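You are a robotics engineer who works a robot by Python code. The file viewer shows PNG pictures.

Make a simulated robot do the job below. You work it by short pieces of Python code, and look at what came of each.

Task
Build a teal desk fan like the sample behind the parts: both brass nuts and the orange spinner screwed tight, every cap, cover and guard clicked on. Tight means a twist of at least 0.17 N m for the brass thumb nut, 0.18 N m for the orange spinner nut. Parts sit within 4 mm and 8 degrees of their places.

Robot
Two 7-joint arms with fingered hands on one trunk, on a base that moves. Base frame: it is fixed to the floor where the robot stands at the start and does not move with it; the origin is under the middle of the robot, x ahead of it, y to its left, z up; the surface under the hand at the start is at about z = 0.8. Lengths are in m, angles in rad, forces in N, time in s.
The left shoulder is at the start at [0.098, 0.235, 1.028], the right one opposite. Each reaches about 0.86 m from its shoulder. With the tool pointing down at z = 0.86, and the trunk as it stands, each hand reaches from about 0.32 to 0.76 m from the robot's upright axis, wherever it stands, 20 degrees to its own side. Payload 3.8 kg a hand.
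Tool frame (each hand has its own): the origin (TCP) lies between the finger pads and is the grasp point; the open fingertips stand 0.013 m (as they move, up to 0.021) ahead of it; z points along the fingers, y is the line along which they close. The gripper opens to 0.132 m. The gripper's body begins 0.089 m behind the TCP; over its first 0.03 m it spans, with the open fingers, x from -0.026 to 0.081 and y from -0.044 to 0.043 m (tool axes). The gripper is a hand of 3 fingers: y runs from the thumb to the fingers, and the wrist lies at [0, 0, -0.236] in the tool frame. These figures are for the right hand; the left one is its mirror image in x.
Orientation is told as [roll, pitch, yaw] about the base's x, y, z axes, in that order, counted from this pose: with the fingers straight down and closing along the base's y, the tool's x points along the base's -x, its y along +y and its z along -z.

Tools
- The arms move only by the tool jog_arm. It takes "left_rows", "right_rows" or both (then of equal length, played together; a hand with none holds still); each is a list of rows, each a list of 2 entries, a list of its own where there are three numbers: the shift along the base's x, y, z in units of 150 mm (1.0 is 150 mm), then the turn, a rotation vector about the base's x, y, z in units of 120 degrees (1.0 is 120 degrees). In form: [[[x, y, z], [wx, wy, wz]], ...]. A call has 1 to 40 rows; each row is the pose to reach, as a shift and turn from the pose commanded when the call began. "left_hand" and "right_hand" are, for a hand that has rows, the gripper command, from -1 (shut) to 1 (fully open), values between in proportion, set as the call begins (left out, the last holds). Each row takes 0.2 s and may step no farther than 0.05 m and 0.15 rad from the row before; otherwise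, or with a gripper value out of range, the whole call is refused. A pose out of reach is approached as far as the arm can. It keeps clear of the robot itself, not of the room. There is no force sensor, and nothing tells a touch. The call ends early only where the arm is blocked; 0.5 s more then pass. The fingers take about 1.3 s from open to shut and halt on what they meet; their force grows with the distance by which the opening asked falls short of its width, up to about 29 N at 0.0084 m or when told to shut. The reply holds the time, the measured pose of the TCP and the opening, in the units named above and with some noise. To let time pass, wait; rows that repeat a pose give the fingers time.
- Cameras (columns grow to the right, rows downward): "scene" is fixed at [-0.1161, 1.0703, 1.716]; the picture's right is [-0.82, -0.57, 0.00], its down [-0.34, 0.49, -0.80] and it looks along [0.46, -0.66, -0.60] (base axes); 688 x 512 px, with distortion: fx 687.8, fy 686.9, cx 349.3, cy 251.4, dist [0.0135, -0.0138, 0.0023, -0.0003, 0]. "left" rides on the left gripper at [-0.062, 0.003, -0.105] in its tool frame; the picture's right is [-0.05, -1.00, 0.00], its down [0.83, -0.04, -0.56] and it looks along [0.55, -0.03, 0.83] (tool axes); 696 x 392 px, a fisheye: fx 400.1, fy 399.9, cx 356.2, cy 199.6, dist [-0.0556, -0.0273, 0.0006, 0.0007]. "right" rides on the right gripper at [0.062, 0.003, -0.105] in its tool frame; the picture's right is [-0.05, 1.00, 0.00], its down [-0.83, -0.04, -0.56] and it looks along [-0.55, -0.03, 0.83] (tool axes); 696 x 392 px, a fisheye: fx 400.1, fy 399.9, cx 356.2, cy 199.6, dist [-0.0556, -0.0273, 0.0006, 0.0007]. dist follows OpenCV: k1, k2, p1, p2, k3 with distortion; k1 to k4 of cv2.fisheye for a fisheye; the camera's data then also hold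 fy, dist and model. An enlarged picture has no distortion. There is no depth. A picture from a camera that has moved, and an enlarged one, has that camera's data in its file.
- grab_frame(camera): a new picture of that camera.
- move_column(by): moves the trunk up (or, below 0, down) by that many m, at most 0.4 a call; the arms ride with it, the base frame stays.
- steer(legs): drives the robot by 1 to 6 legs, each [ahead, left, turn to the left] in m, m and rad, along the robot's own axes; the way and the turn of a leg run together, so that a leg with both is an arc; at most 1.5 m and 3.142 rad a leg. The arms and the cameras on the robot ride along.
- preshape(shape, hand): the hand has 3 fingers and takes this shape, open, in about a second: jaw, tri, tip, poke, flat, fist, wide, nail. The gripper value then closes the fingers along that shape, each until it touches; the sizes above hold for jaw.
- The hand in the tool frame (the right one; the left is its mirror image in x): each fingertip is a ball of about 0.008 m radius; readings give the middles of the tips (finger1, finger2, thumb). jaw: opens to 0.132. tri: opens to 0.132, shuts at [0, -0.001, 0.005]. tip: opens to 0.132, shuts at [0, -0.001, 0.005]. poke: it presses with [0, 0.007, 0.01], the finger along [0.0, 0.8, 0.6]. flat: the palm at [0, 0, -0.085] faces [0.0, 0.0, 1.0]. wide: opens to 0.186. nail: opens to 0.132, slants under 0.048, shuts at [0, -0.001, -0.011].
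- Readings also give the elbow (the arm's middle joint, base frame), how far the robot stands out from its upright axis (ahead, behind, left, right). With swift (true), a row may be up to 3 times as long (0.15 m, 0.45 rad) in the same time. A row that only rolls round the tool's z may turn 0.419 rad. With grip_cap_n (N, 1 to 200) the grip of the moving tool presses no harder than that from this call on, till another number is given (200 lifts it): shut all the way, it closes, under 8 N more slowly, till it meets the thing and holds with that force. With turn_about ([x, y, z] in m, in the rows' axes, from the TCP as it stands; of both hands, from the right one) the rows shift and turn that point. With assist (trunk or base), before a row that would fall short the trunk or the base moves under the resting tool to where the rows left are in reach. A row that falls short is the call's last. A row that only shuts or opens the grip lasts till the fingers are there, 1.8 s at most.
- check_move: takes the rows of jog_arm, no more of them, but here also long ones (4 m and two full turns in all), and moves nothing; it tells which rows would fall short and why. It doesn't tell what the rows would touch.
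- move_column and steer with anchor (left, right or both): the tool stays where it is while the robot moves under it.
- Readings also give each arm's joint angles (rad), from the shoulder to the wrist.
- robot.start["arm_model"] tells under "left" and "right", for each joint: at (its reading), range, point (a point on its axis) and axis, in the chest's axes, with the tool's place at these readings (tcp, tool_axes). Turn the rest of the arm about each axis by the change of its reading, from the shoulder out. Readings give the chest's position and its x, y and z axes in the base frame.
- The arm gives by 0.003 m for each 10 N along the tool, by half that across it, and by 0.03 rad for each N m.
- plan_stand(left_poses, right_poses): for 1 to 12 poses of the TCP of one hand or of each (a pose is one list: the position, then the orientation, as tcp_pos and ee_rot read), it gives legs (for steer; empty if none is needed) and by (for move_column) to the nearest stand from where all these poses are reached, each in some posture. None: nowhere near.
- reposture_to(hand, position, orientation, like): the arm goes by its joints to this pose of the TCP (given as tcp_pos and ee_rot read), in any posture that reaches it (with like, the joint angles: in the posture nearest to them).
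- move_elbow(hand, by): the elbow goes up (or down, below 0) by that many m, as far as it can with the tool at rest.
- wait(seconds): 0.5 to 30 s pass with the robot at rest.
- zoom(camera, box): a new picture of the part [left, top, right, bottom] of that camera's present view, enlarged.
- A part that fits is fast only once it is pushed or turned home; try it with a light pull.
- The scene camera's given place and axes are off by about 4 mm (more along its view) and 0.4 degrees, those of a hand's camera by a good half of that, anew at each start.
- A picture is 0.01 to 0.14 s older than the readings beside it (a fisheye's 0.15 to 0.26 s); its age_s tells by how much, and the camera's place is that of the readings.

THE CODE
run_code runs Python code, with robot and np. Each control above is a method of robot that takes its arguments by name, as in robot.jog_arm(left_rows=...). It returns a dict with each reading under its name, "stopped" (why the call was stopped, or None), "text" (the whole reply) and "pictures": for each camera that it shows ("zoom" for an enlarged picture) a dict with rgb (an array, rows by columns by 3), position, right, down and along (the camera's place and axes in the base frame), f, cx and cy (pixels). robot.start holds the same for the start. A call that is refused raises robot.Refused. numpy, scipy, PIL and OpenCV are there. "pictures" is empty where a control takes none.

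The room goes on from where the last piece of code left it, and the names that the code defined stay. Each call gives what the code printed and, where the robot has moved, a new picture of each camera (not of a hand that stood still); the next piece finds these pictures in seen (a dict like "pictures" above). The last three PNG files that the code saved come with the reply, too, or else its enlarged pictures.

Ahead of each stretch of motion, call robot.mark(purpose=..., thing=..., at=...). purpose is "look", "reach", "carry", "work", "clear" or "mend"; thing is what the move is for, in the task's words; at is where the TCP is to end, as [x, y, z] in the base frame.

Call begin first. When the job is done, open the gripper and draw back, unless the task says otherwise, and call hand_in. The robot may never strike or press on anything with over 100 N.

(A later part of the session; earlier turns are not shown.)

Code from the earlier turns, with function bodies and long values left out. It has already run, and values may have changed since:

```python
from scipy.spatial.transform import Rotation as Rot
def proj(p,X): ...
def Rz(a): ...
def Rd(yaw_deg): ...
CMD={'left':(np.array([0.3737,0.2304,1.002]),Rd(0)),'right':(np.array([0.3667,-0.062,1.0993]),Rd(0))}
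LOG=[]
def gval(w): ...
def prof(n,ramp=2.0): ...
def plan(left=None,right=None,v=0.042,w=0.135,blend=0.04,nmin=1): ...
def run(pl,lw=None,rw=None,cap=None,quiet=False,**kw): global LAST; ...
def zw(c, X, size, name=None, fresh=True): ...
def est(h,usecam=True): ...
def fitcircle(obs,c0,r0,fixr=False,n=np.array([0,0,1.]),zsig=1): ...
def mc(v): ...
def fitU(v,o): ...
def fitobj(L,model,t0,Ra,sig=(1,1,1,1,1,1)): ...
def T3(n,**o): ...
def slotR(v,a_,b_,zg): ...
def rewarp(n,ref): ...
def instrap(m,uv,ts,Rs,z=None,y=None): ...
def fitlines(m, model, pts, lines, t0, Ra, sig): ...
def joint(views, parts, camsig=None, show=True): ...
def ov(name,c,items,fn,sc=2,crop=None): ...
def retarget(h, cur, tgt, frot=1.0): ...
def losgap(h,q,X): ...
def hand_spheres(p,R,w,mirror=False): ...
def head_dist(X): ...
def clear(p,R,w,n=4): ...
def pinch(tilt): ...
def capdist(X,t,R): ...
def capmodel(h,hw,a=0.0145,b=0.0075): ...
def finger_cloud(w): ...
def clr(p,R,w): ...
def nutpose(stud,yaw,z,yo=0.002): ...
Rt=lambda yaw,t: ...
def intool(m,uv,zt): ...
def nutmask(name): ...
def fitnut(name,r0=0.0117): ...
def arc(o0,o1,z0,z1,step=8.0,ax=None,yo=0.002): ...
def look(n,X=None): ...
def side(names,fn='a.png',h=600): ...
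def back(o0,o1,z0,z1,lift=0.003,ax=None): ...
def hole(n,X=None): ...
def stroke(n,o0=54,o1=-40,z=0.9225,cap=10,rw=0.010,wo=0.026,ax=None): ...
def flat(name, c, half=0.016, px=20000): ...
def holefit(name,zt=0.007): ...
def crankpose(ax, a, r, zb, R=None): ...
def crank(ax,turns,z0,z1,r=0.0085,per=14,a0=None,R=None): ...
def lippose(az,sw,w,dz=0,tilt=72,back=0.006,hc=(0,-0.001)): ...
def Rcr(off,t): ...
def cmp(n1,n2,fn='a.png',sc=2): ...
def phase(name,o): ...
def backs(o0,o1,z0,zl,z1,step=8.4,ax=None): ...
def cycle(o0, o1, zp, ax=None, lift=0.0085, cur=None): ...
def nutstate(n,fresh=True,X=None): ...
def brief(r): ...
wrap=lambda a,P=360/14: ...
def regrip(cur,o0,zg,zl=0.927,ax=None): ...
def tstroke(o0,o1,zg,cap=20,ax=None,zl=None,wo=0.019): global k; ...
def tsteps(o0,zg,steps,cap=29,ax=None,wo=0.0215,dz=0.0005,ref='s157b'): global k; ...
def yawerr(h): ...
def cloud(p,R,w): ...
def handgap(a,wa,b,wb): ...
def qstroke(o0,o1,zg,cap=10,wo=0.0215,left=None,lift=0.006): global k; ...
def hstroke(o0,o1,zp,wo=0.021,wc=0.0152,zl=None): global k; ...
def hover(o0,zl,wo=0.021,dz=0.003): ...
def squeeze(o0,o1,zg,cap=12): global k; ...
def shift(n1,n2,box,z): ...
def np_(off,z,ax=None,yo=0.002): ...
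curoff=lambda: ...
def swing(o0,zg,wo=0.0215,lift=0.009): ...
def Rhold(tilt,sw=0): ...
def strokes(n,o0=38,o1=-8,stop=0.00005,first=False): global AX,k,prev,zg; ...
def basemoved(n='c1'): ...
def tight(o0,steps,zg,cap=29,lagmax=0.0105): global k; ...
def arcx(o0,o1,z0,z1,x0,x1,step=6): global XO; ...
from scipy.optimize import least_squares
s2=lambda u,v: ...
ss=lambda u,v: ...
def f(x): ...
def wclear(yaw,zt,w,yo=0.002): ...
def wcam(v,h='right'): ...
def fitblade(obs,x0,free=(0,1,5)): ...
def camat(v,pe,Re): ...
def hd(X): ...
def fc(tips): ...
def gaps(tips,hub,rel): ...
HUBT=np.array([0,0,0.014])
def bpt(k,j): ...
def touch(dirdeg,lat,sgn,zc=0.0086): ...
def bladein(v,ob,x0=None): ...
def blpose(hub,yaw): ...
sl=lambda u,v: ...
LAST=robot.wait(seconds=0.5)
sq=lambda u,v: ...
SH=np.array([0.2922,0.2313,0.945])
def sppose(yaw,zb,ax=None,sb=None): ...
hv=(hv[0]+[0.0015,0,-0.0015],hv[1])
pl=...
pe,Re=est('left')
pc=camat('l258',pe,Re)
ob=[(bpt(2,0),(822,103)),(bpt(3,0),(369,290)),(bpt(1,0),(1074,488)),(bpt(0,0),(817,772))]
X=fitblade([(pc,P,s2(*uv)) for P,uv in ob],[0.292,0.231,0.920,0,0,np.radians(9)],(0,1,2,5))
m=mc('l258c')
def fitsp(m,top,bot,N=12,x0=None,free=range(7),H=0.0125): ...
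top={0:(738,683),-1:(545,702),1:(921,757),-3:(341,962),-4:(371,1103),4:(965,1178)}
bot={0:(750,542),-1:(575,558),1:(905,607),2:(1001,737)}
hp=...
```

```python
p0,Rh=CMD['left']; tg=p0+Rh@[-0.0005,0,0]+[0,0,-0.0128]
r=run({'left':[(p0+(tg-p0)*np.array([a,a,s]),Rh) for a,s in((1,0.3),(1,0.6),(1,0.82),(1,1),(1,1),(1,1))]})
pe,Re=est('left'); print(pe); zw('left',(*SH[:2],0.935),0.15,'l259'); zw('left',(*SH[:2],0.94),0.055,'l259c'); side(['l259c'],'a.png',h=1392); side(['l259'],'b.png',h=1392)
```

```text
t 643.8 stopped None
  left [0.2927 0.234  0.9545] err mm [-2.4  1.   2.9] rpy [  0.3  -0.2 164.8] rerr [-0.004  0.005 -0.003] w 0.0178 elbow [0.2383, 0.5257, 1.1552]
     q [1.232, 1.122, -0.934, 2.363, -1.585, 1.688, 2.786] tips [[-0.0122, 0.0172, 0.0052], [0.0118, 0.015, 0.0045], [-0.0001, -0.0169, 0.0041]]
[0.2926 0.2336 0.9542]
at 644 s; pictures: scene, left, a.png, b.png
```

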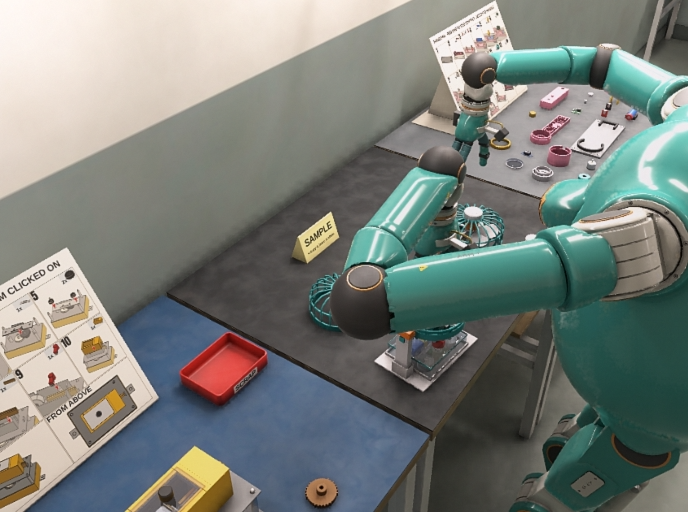

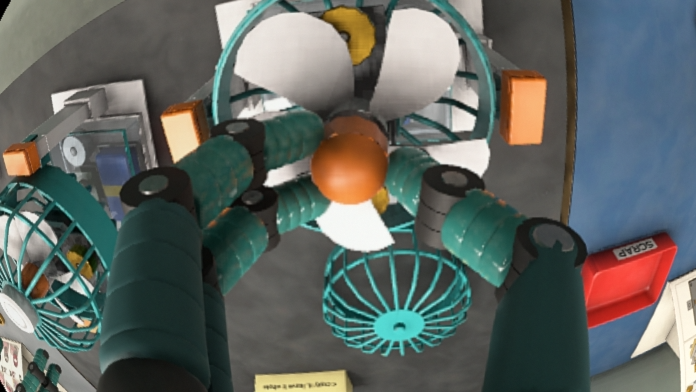

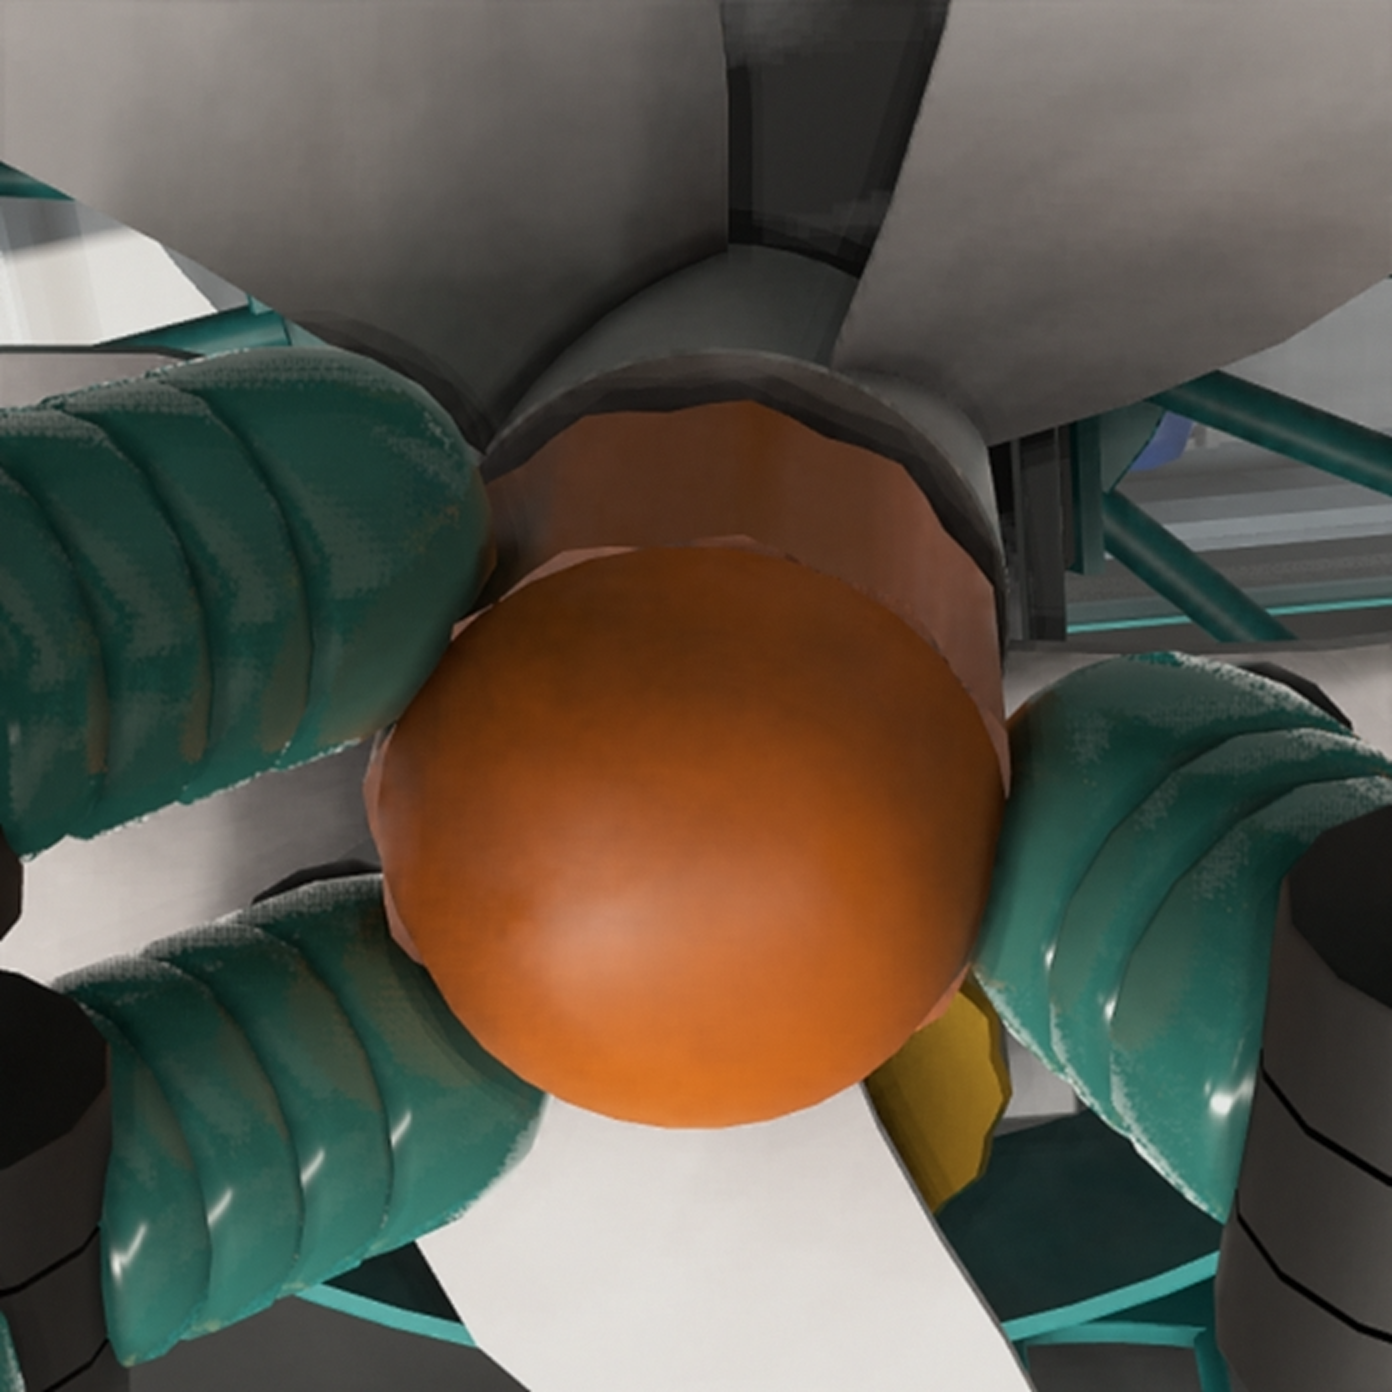

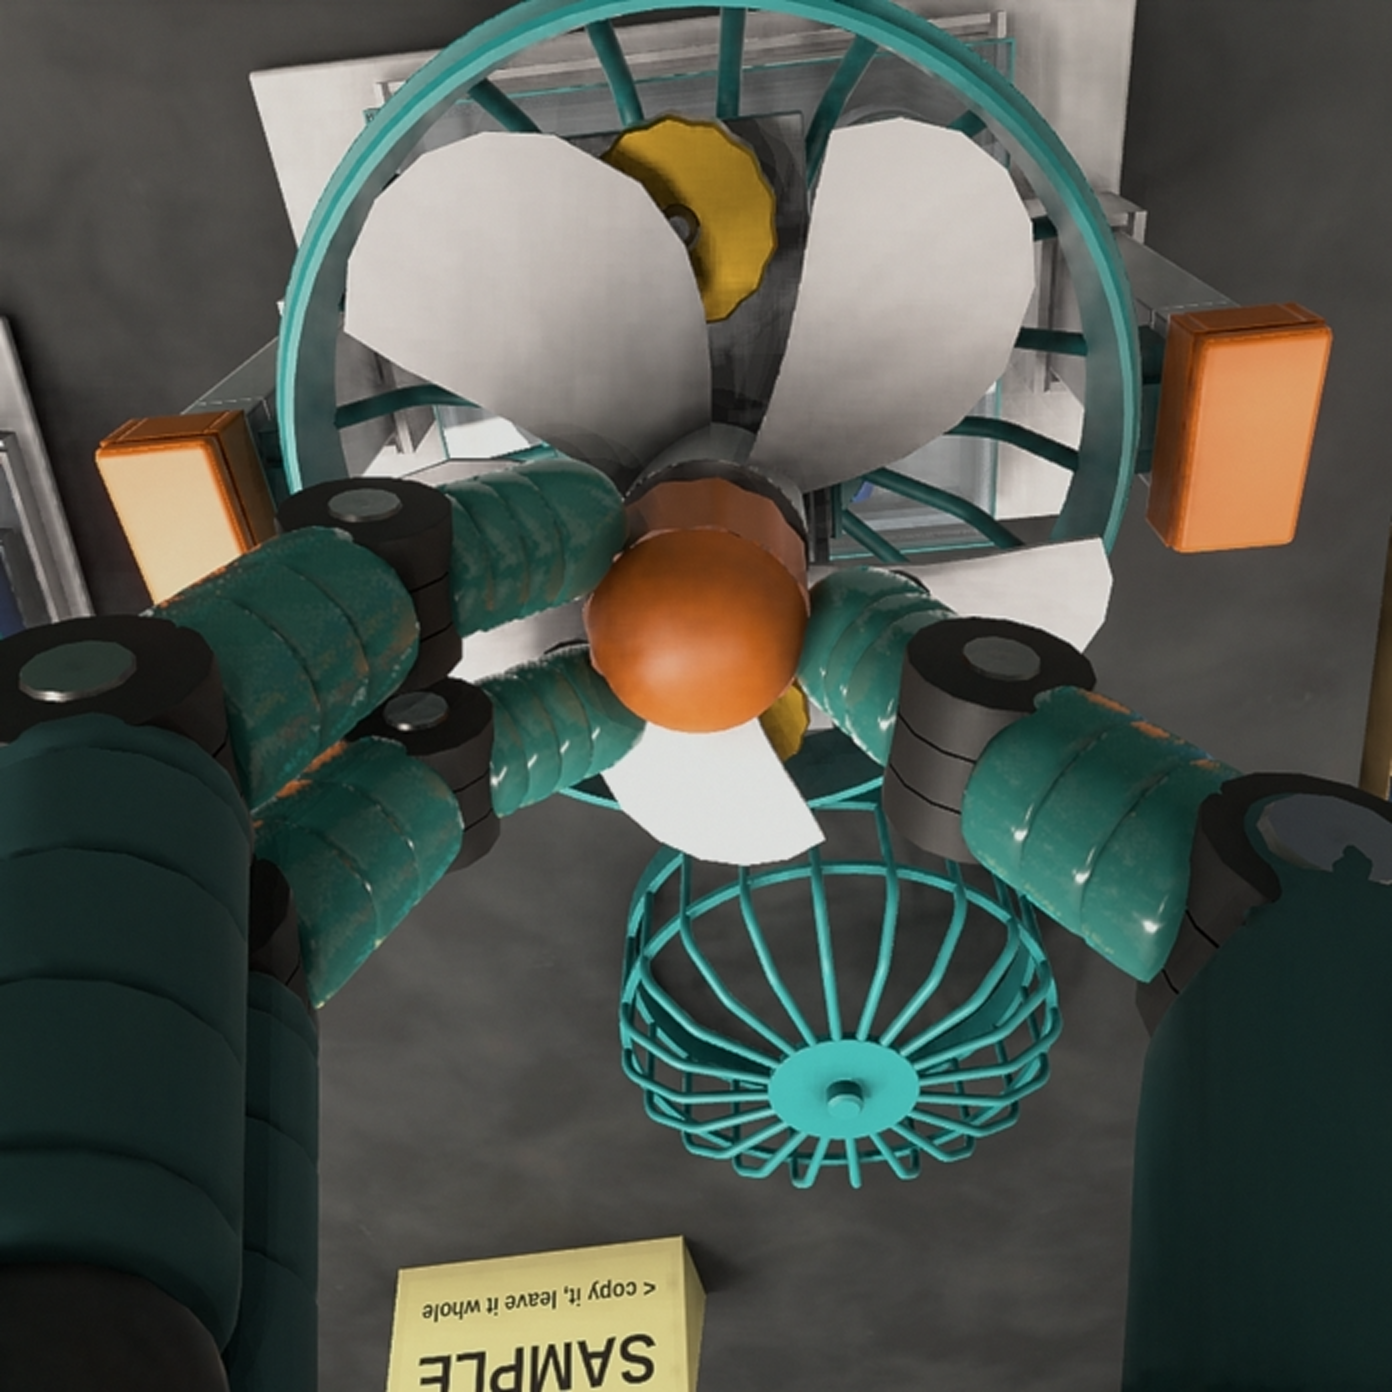

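```python
def hubin(v,cs,pe,Re,free=(0,1,2,5),x0=None):
    pc=camat(v,pe,Re); X=fitblade([(pc,bpt(k,0),s2(*uv)) for k,uv in cs.items()],x0 if x0 is not None else [0.292,0.231,0.920,0,0,np.radians(9)],free)
    print('  hub top in tool',np.round(Re.T@(X[:3]+HUBT-pe)*1000,1)); return X
X=hubin('l259',{2:(832,128),3:(344,331),1:(1102,537),0:(824,842)},pe,Re)
p0,Rh=CMD['left']; tg=p0+[0,0,-0.0045]
r=run({'left':[(p0+(tg-p0)*s,Rh) for s in(0.4,0.8,1,1,1)]})
pe,Re=est('left'); print(pe); zw('left',(*SH[:2],0.935),0.15,'l260'); zw('left',(*SH[:2],0.94),0.055,'l260c'); side(['l260c'],'a.png',h=1392); side(['l260'],'b.png',h=1392)
```

```text
[0.2909 0.2324 0.9196] [0.  0.  8.5] res [ 0.7  0.7 -1.4  0.2  0.3  0.6  0.5 -1.9]
  hub top in tool [-1.2  1.5 20.6]
t 644.9 stopped None
  left [0.2948 0.2332 0.9515] err mm [-0.3  0.2  4.4] rpy [  0.3  -0.2 164.9] rerr [-0.004  0.004 -0.002] w 0.0178 elbow [0.2359, 0.5243, 1.1523]
     q [1.227, 1.117, -0.939, 2.356, -1.599, 1.684, 2.78] tips [[-0.0122, 0.0172, 0.0052], [0.0118, 0.015, 0.0045], [-0.0001, -0.0169, 0.0041]]
[0.2945 0.2329 0.951 ]
at 645 s; pictures: scene, left, a.png, b.png
```

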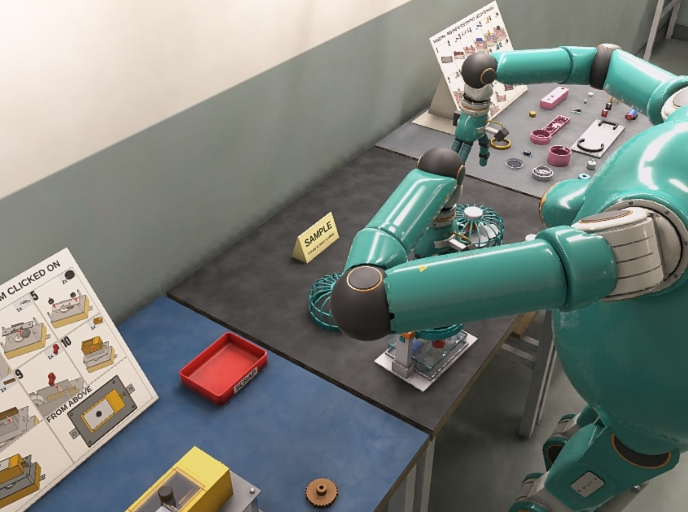

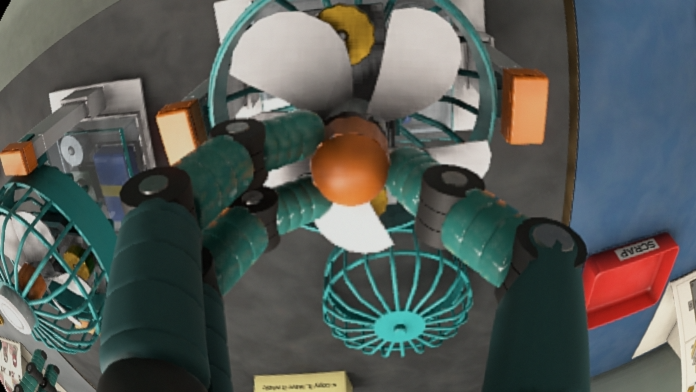

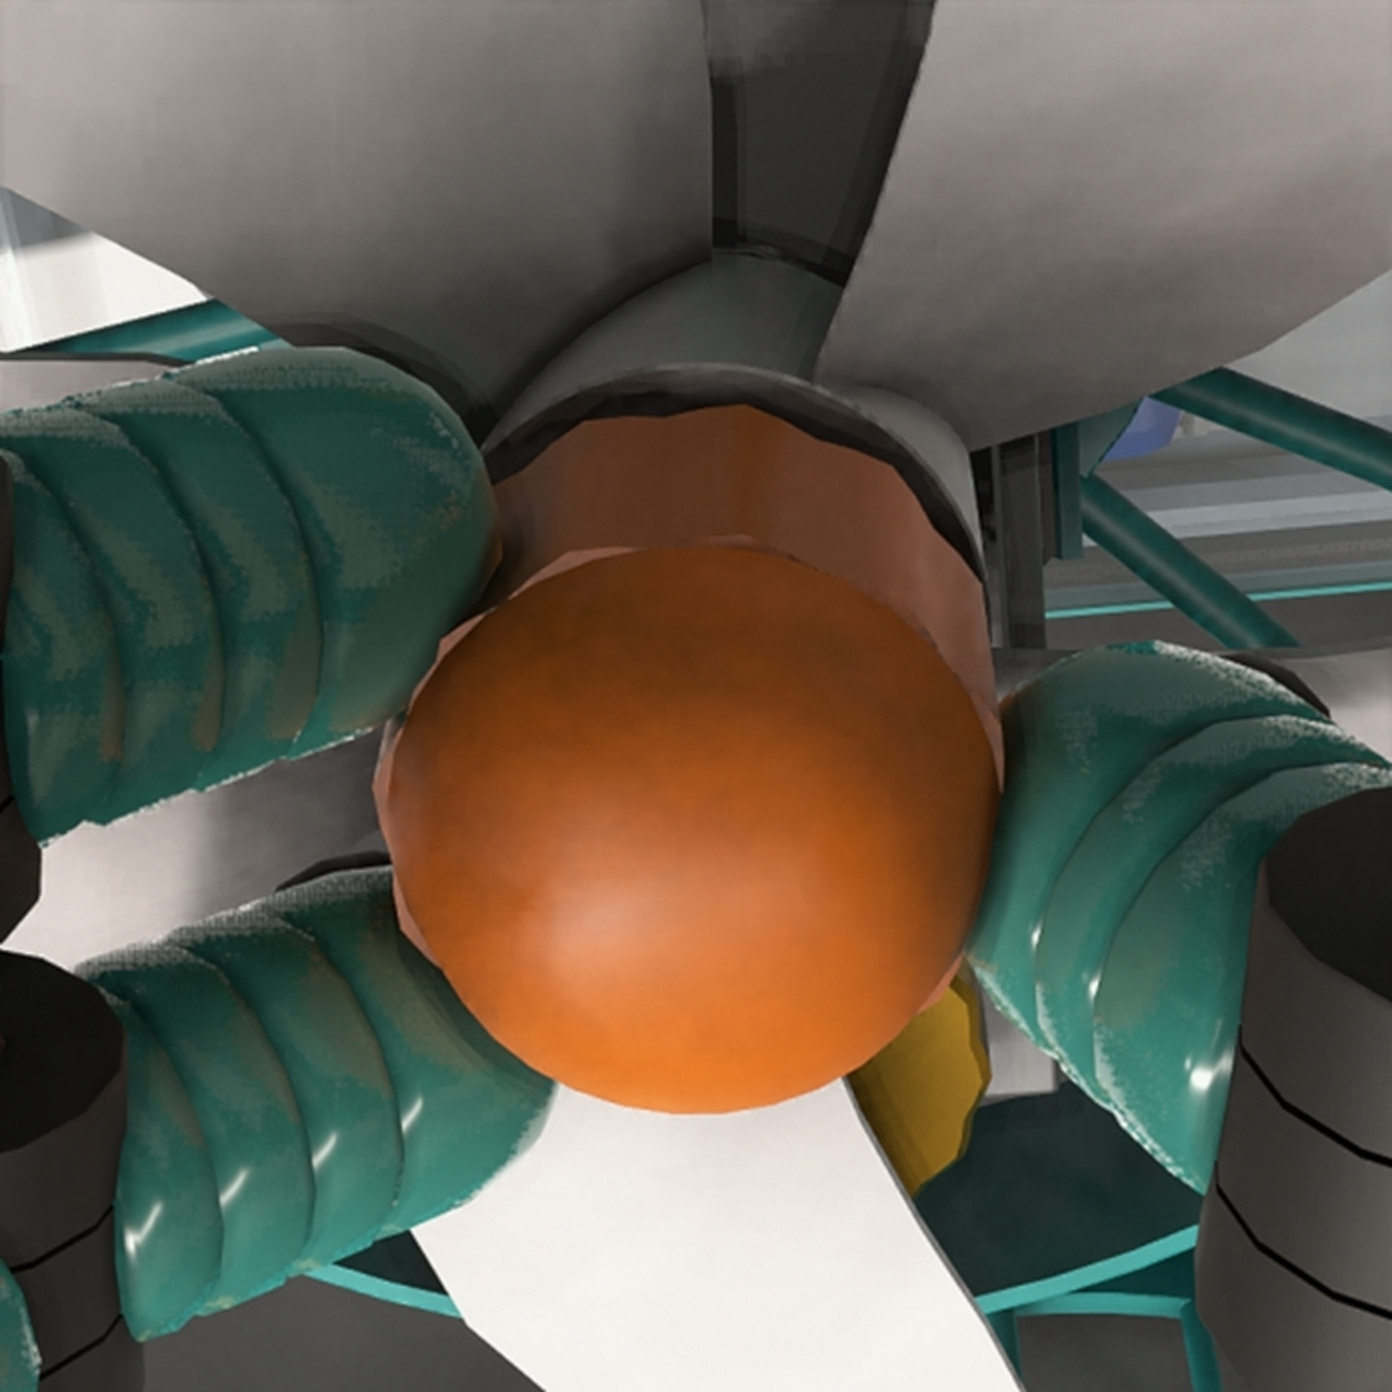

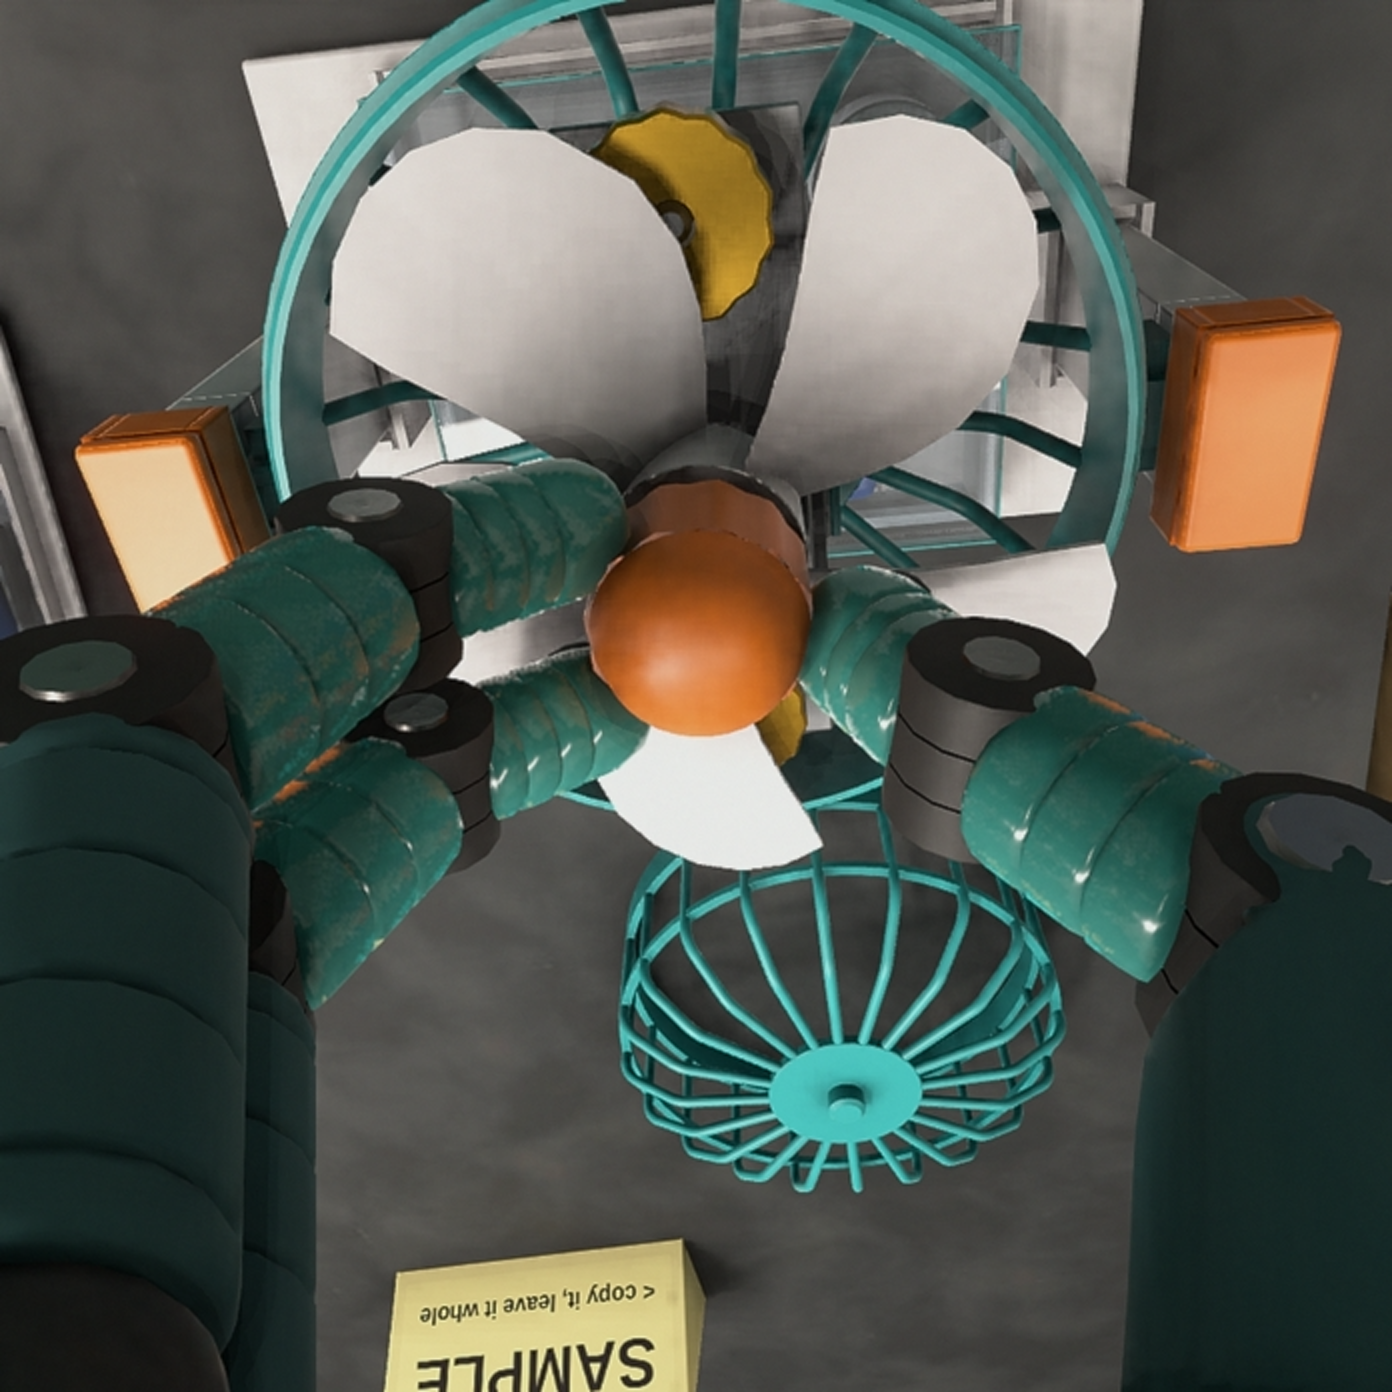

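```python
X=hubin('l260',{2:(829,125),3:(330,333),1:(1106,544),0:(822,846)},pe,Re)
m=mc('l260c'); xs=fitsp(m,{0:(741,535),-1:(568,551),-3:(373,789),-4:(397,922),4:(940,999)},{0:(747,405),-1:(585,419),1:(892,466),2:(982,583)},12,x0=[-0.0014,0.002,0.0149,0,0,0,0.0133],free=range(6))
SB=np.array([-0.0012,0.0018,0.0145])
YAW=165.0; AXC=CMD['left'][0][:2]+(CMD['left'][1]@SB)[:2]; print('commanded axis',AXC)
def stroke(y1,dz=0,step=20,sb=None,axc=None,hold=1,lw=None,cap=None,zprof=None,quiet=True):
    global YAW,LAST
    p0,R0_=CMD['left']; y0=YAW; sb=SB if sb is None else sb; axc=AXC if axc is None else axc
    n=1
    while prof(n)[1]*step*(1 if n>2 else 2)<abs(y1-y0): n+=1
    ss=list(prof(n)[0])+[1]*hold; rows=[]
    e0=p0[:2]-(axc-(R0_@sb)[:2])
    for s in ss:
        y=y0+(y1-y0)*s; R=Rd(y); p=np.r_[axc-(R@sb)[:2]+e0*max(0,1-3*s),p0[2]+(dz*s if zprof is None else zprof(s))]
        rows.append([list((p-p0)/0.15),[0,0,(y-y0)/120]])
    a=dict(left_rows=rows,swift=True) if step>8.4 else dict(left_rows=rows)
    if lw is not None: a['left_hand']=gval(lw)
    if cap is not None: a['grip_cap_n']=cap
    r=robot.jog_arm(**a); LAST=r; CMD['left']=(p,R); YAW=y1; LOG.append(({k:v for k,v in r.items() if k!='pictures'},dict(CMD)))
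    if r['stopped']: print('STOPPED',r['text'])
    pe,Re=est('left'); print('t',r['t'],'yaw',y1,'est',np.round(pe,4),'err',np.round((pe-p)*1000,1),'yawerr',round(Rot.from_matrix(Re@R.T).as_rotvec()[2],4),'q',r['left_joint angles'],'tips',r['left_fingertips'],r['left_width'])
    return pe,Re
def lookL(n):
    zw('left',(*SH[:2],0.935),0.15,'l%d'%n); zw('left',(*SH[:2],0.94),0.055,'l%dc'%n); PL[n]=est('left')
PL={}
robot.mark(purpose='work',thing='orange spinner nut',at=[0.292,0.232,0.948])
pe,Re=stroke(5,dz=-0.0004,step=16,hold=2); lookL(261); side(['l261c'],'a.png',h=1392); side(['l261'],'b.png',h=1392)
```

```text
[0.2922 0.2313 0.919 ] [0.  0.  8.5] res [ 0.7  0.6 -0.7 -0.1 -0.5 -0.7  0.5  0.1]
  hub top in tool [-1.8  2.  18. ]
12 [-1.26  1.99 14.38] [ 0.3 -1.7  5.6] 13.3 res [ 1  0 -1  1 -1 -3  1  2 -1 -1 -1  0 -1  1  1  0  1  1]
commanded axis [0.2935 0.2316]
t 647.8 yaw 5 est [0.2919 0.2296 0.9507] err [-0.5 -0.1  4. ] yawerr -0.0049 q [1.255, 1.122, -0.963, 2.372, -1.599, 1.667, 0.009] tips [[-0.0122, 0.0172, 0.0052], [0.0118, 0.015, 0.0045], [-0.0001, -0.0169, 0.0041]] 0.018
at 648 s; pictures: scene, left, a.png, b.png
```

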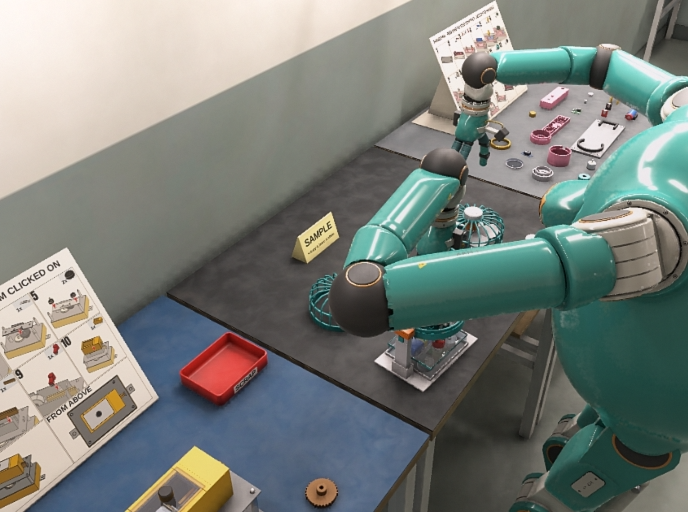

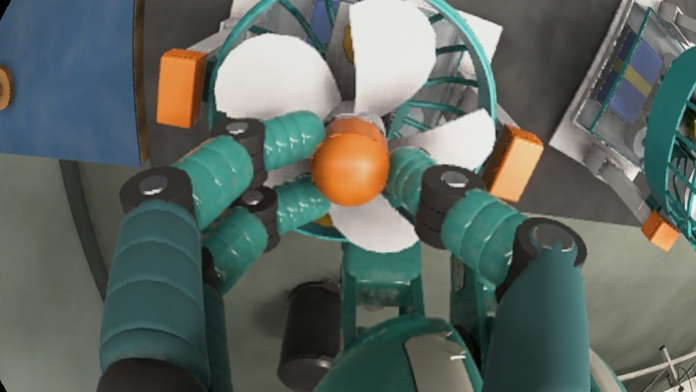

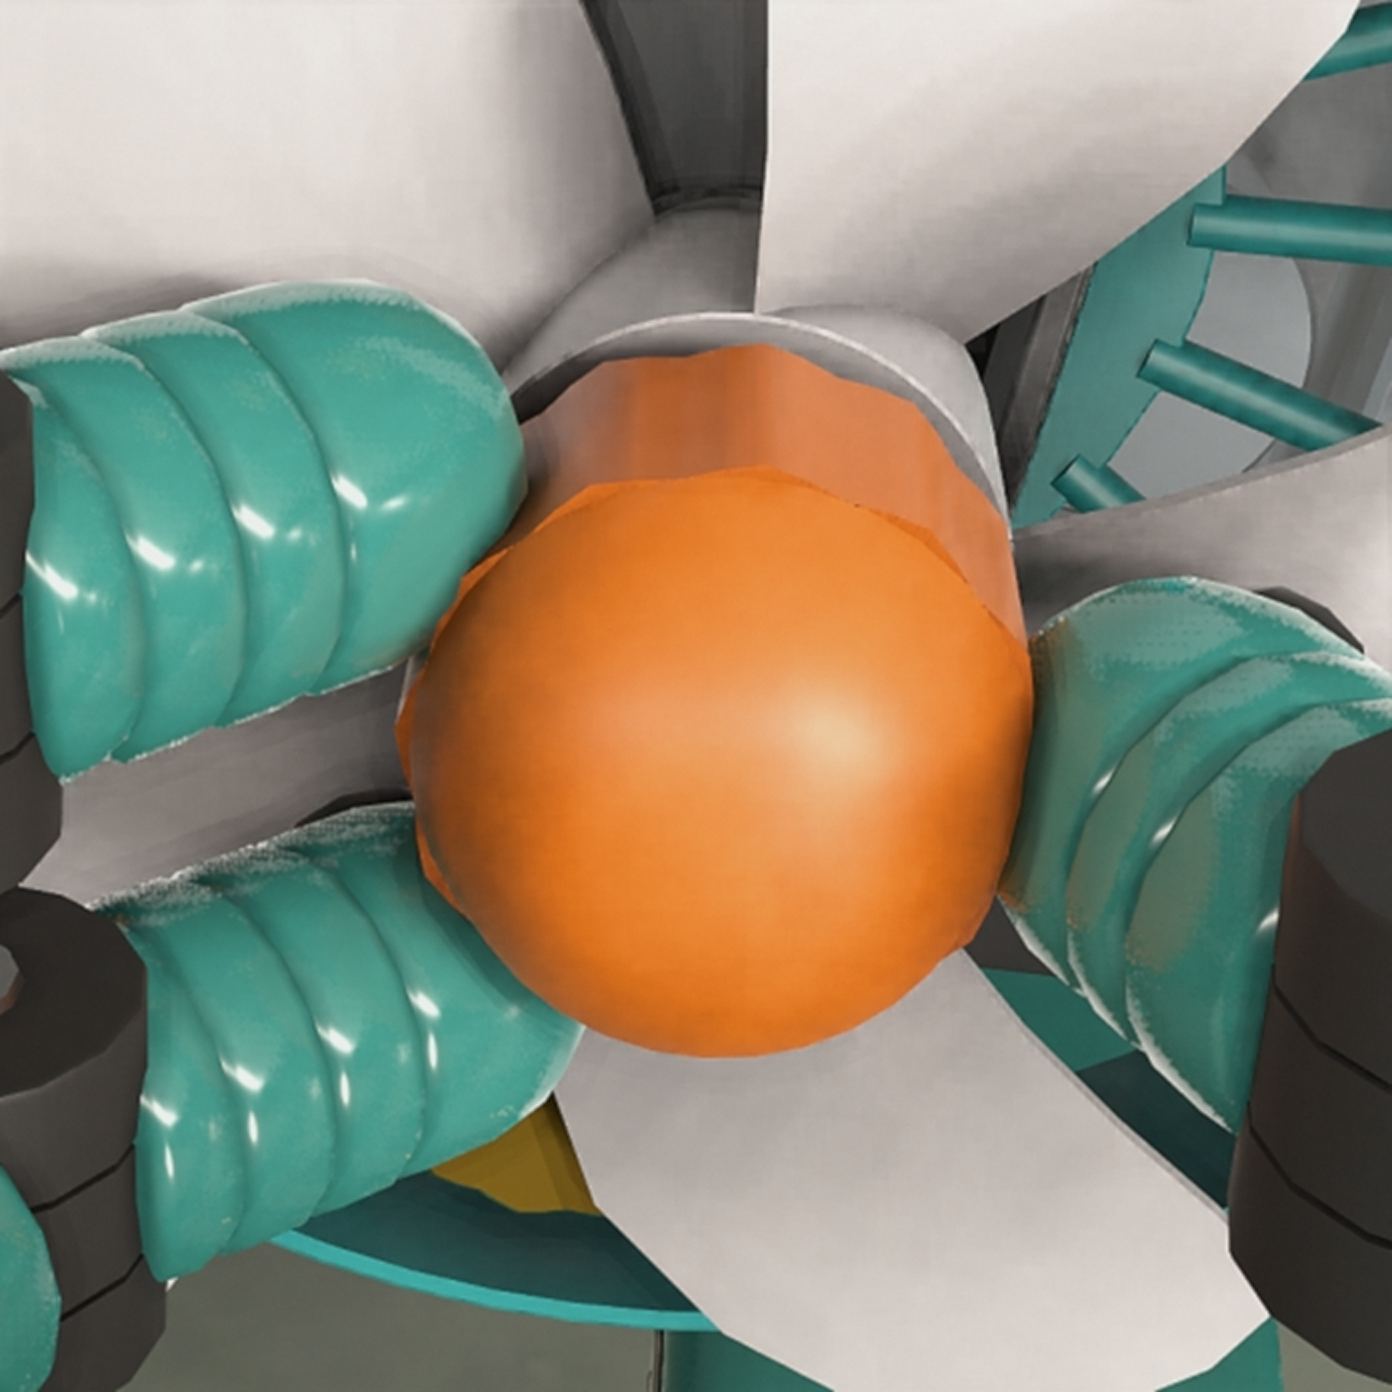

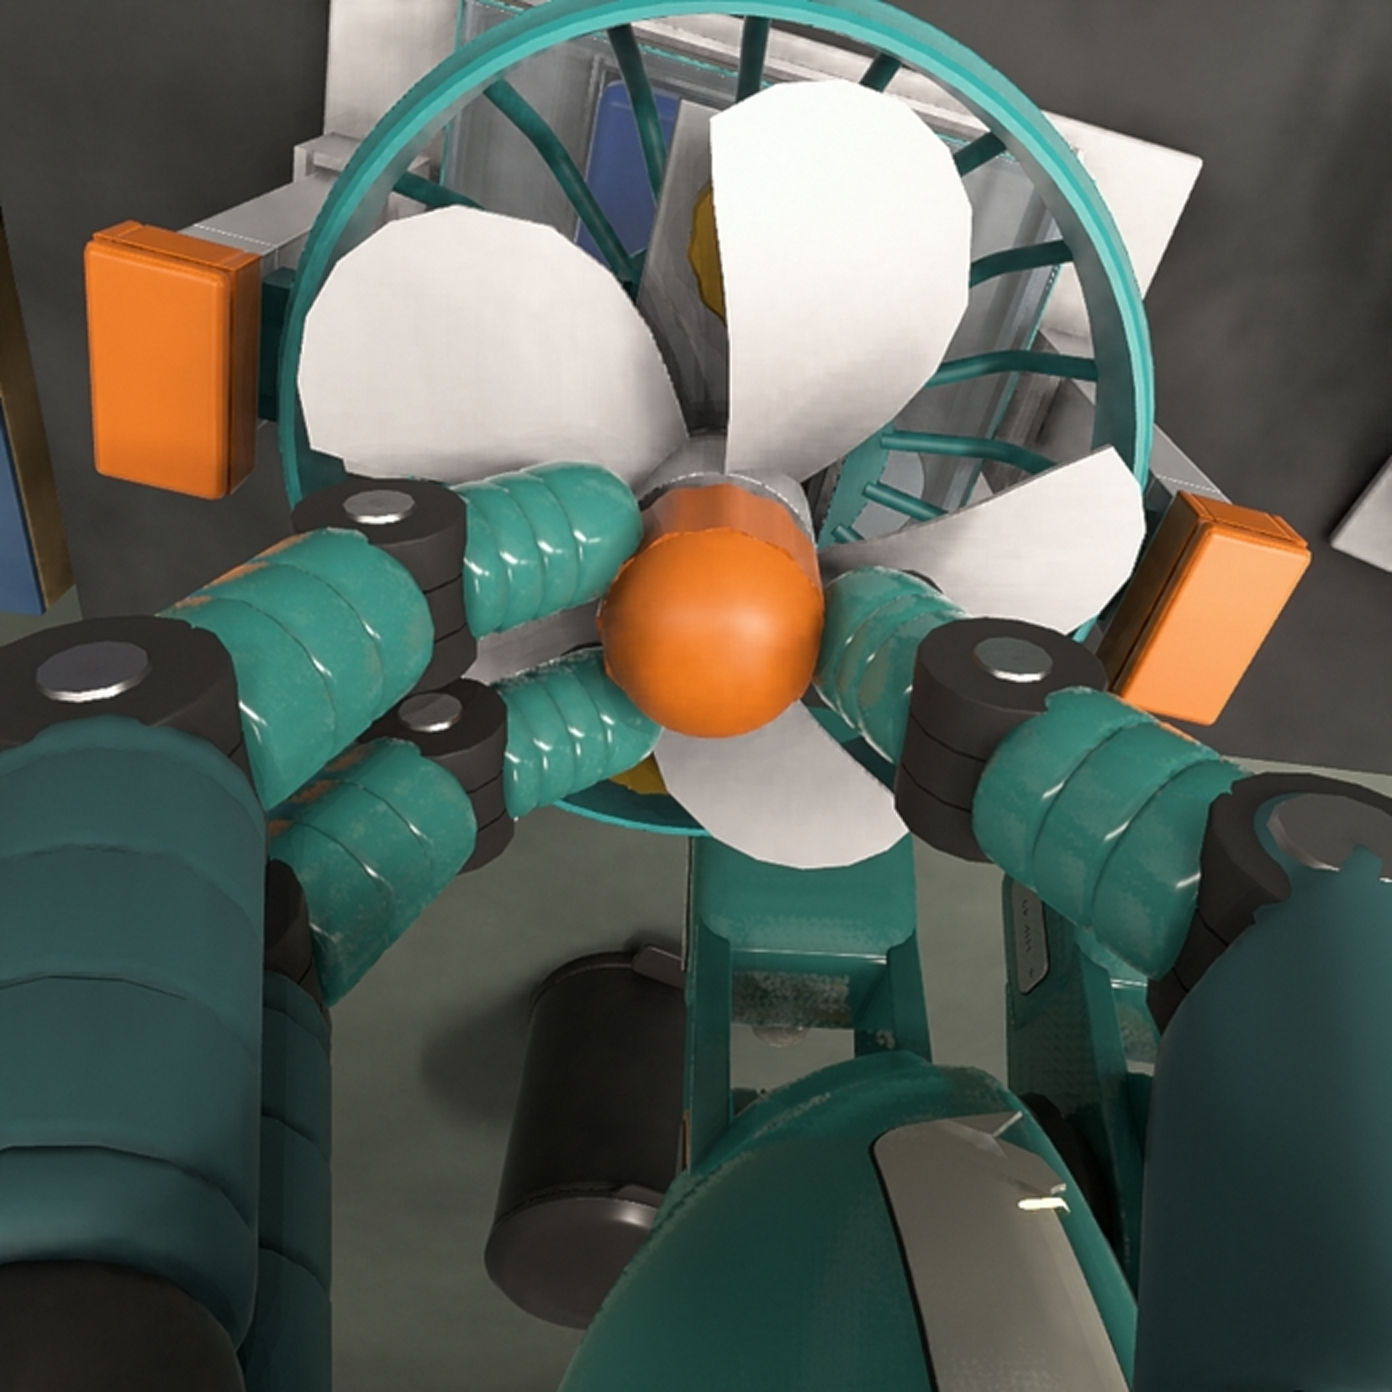

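```python
pe,Re=stroke(-160,dz=-0.0004,step=20,hold=2); lookL(262); side(['l262c'],'a.png',h=1392); side(['l262'],'b.png',h=1392)
```

```text
t 650.5 yaw -160 est [0.2935 0.2342 0.9506] err [-0.5  0.5  4.3] yawerr -0.0005 q [1.276, 1.145, -0.995, 2.37, -1.592, 1.641, -2.88] tips [[-0.0122, 0.0172, 0.0052], [0.0118, 0.015, 0.0045], [-0.0001, -0.0169, 0.0041]] 0.0178
at 651 s; pictures: scene, left, a.png, b.png
```

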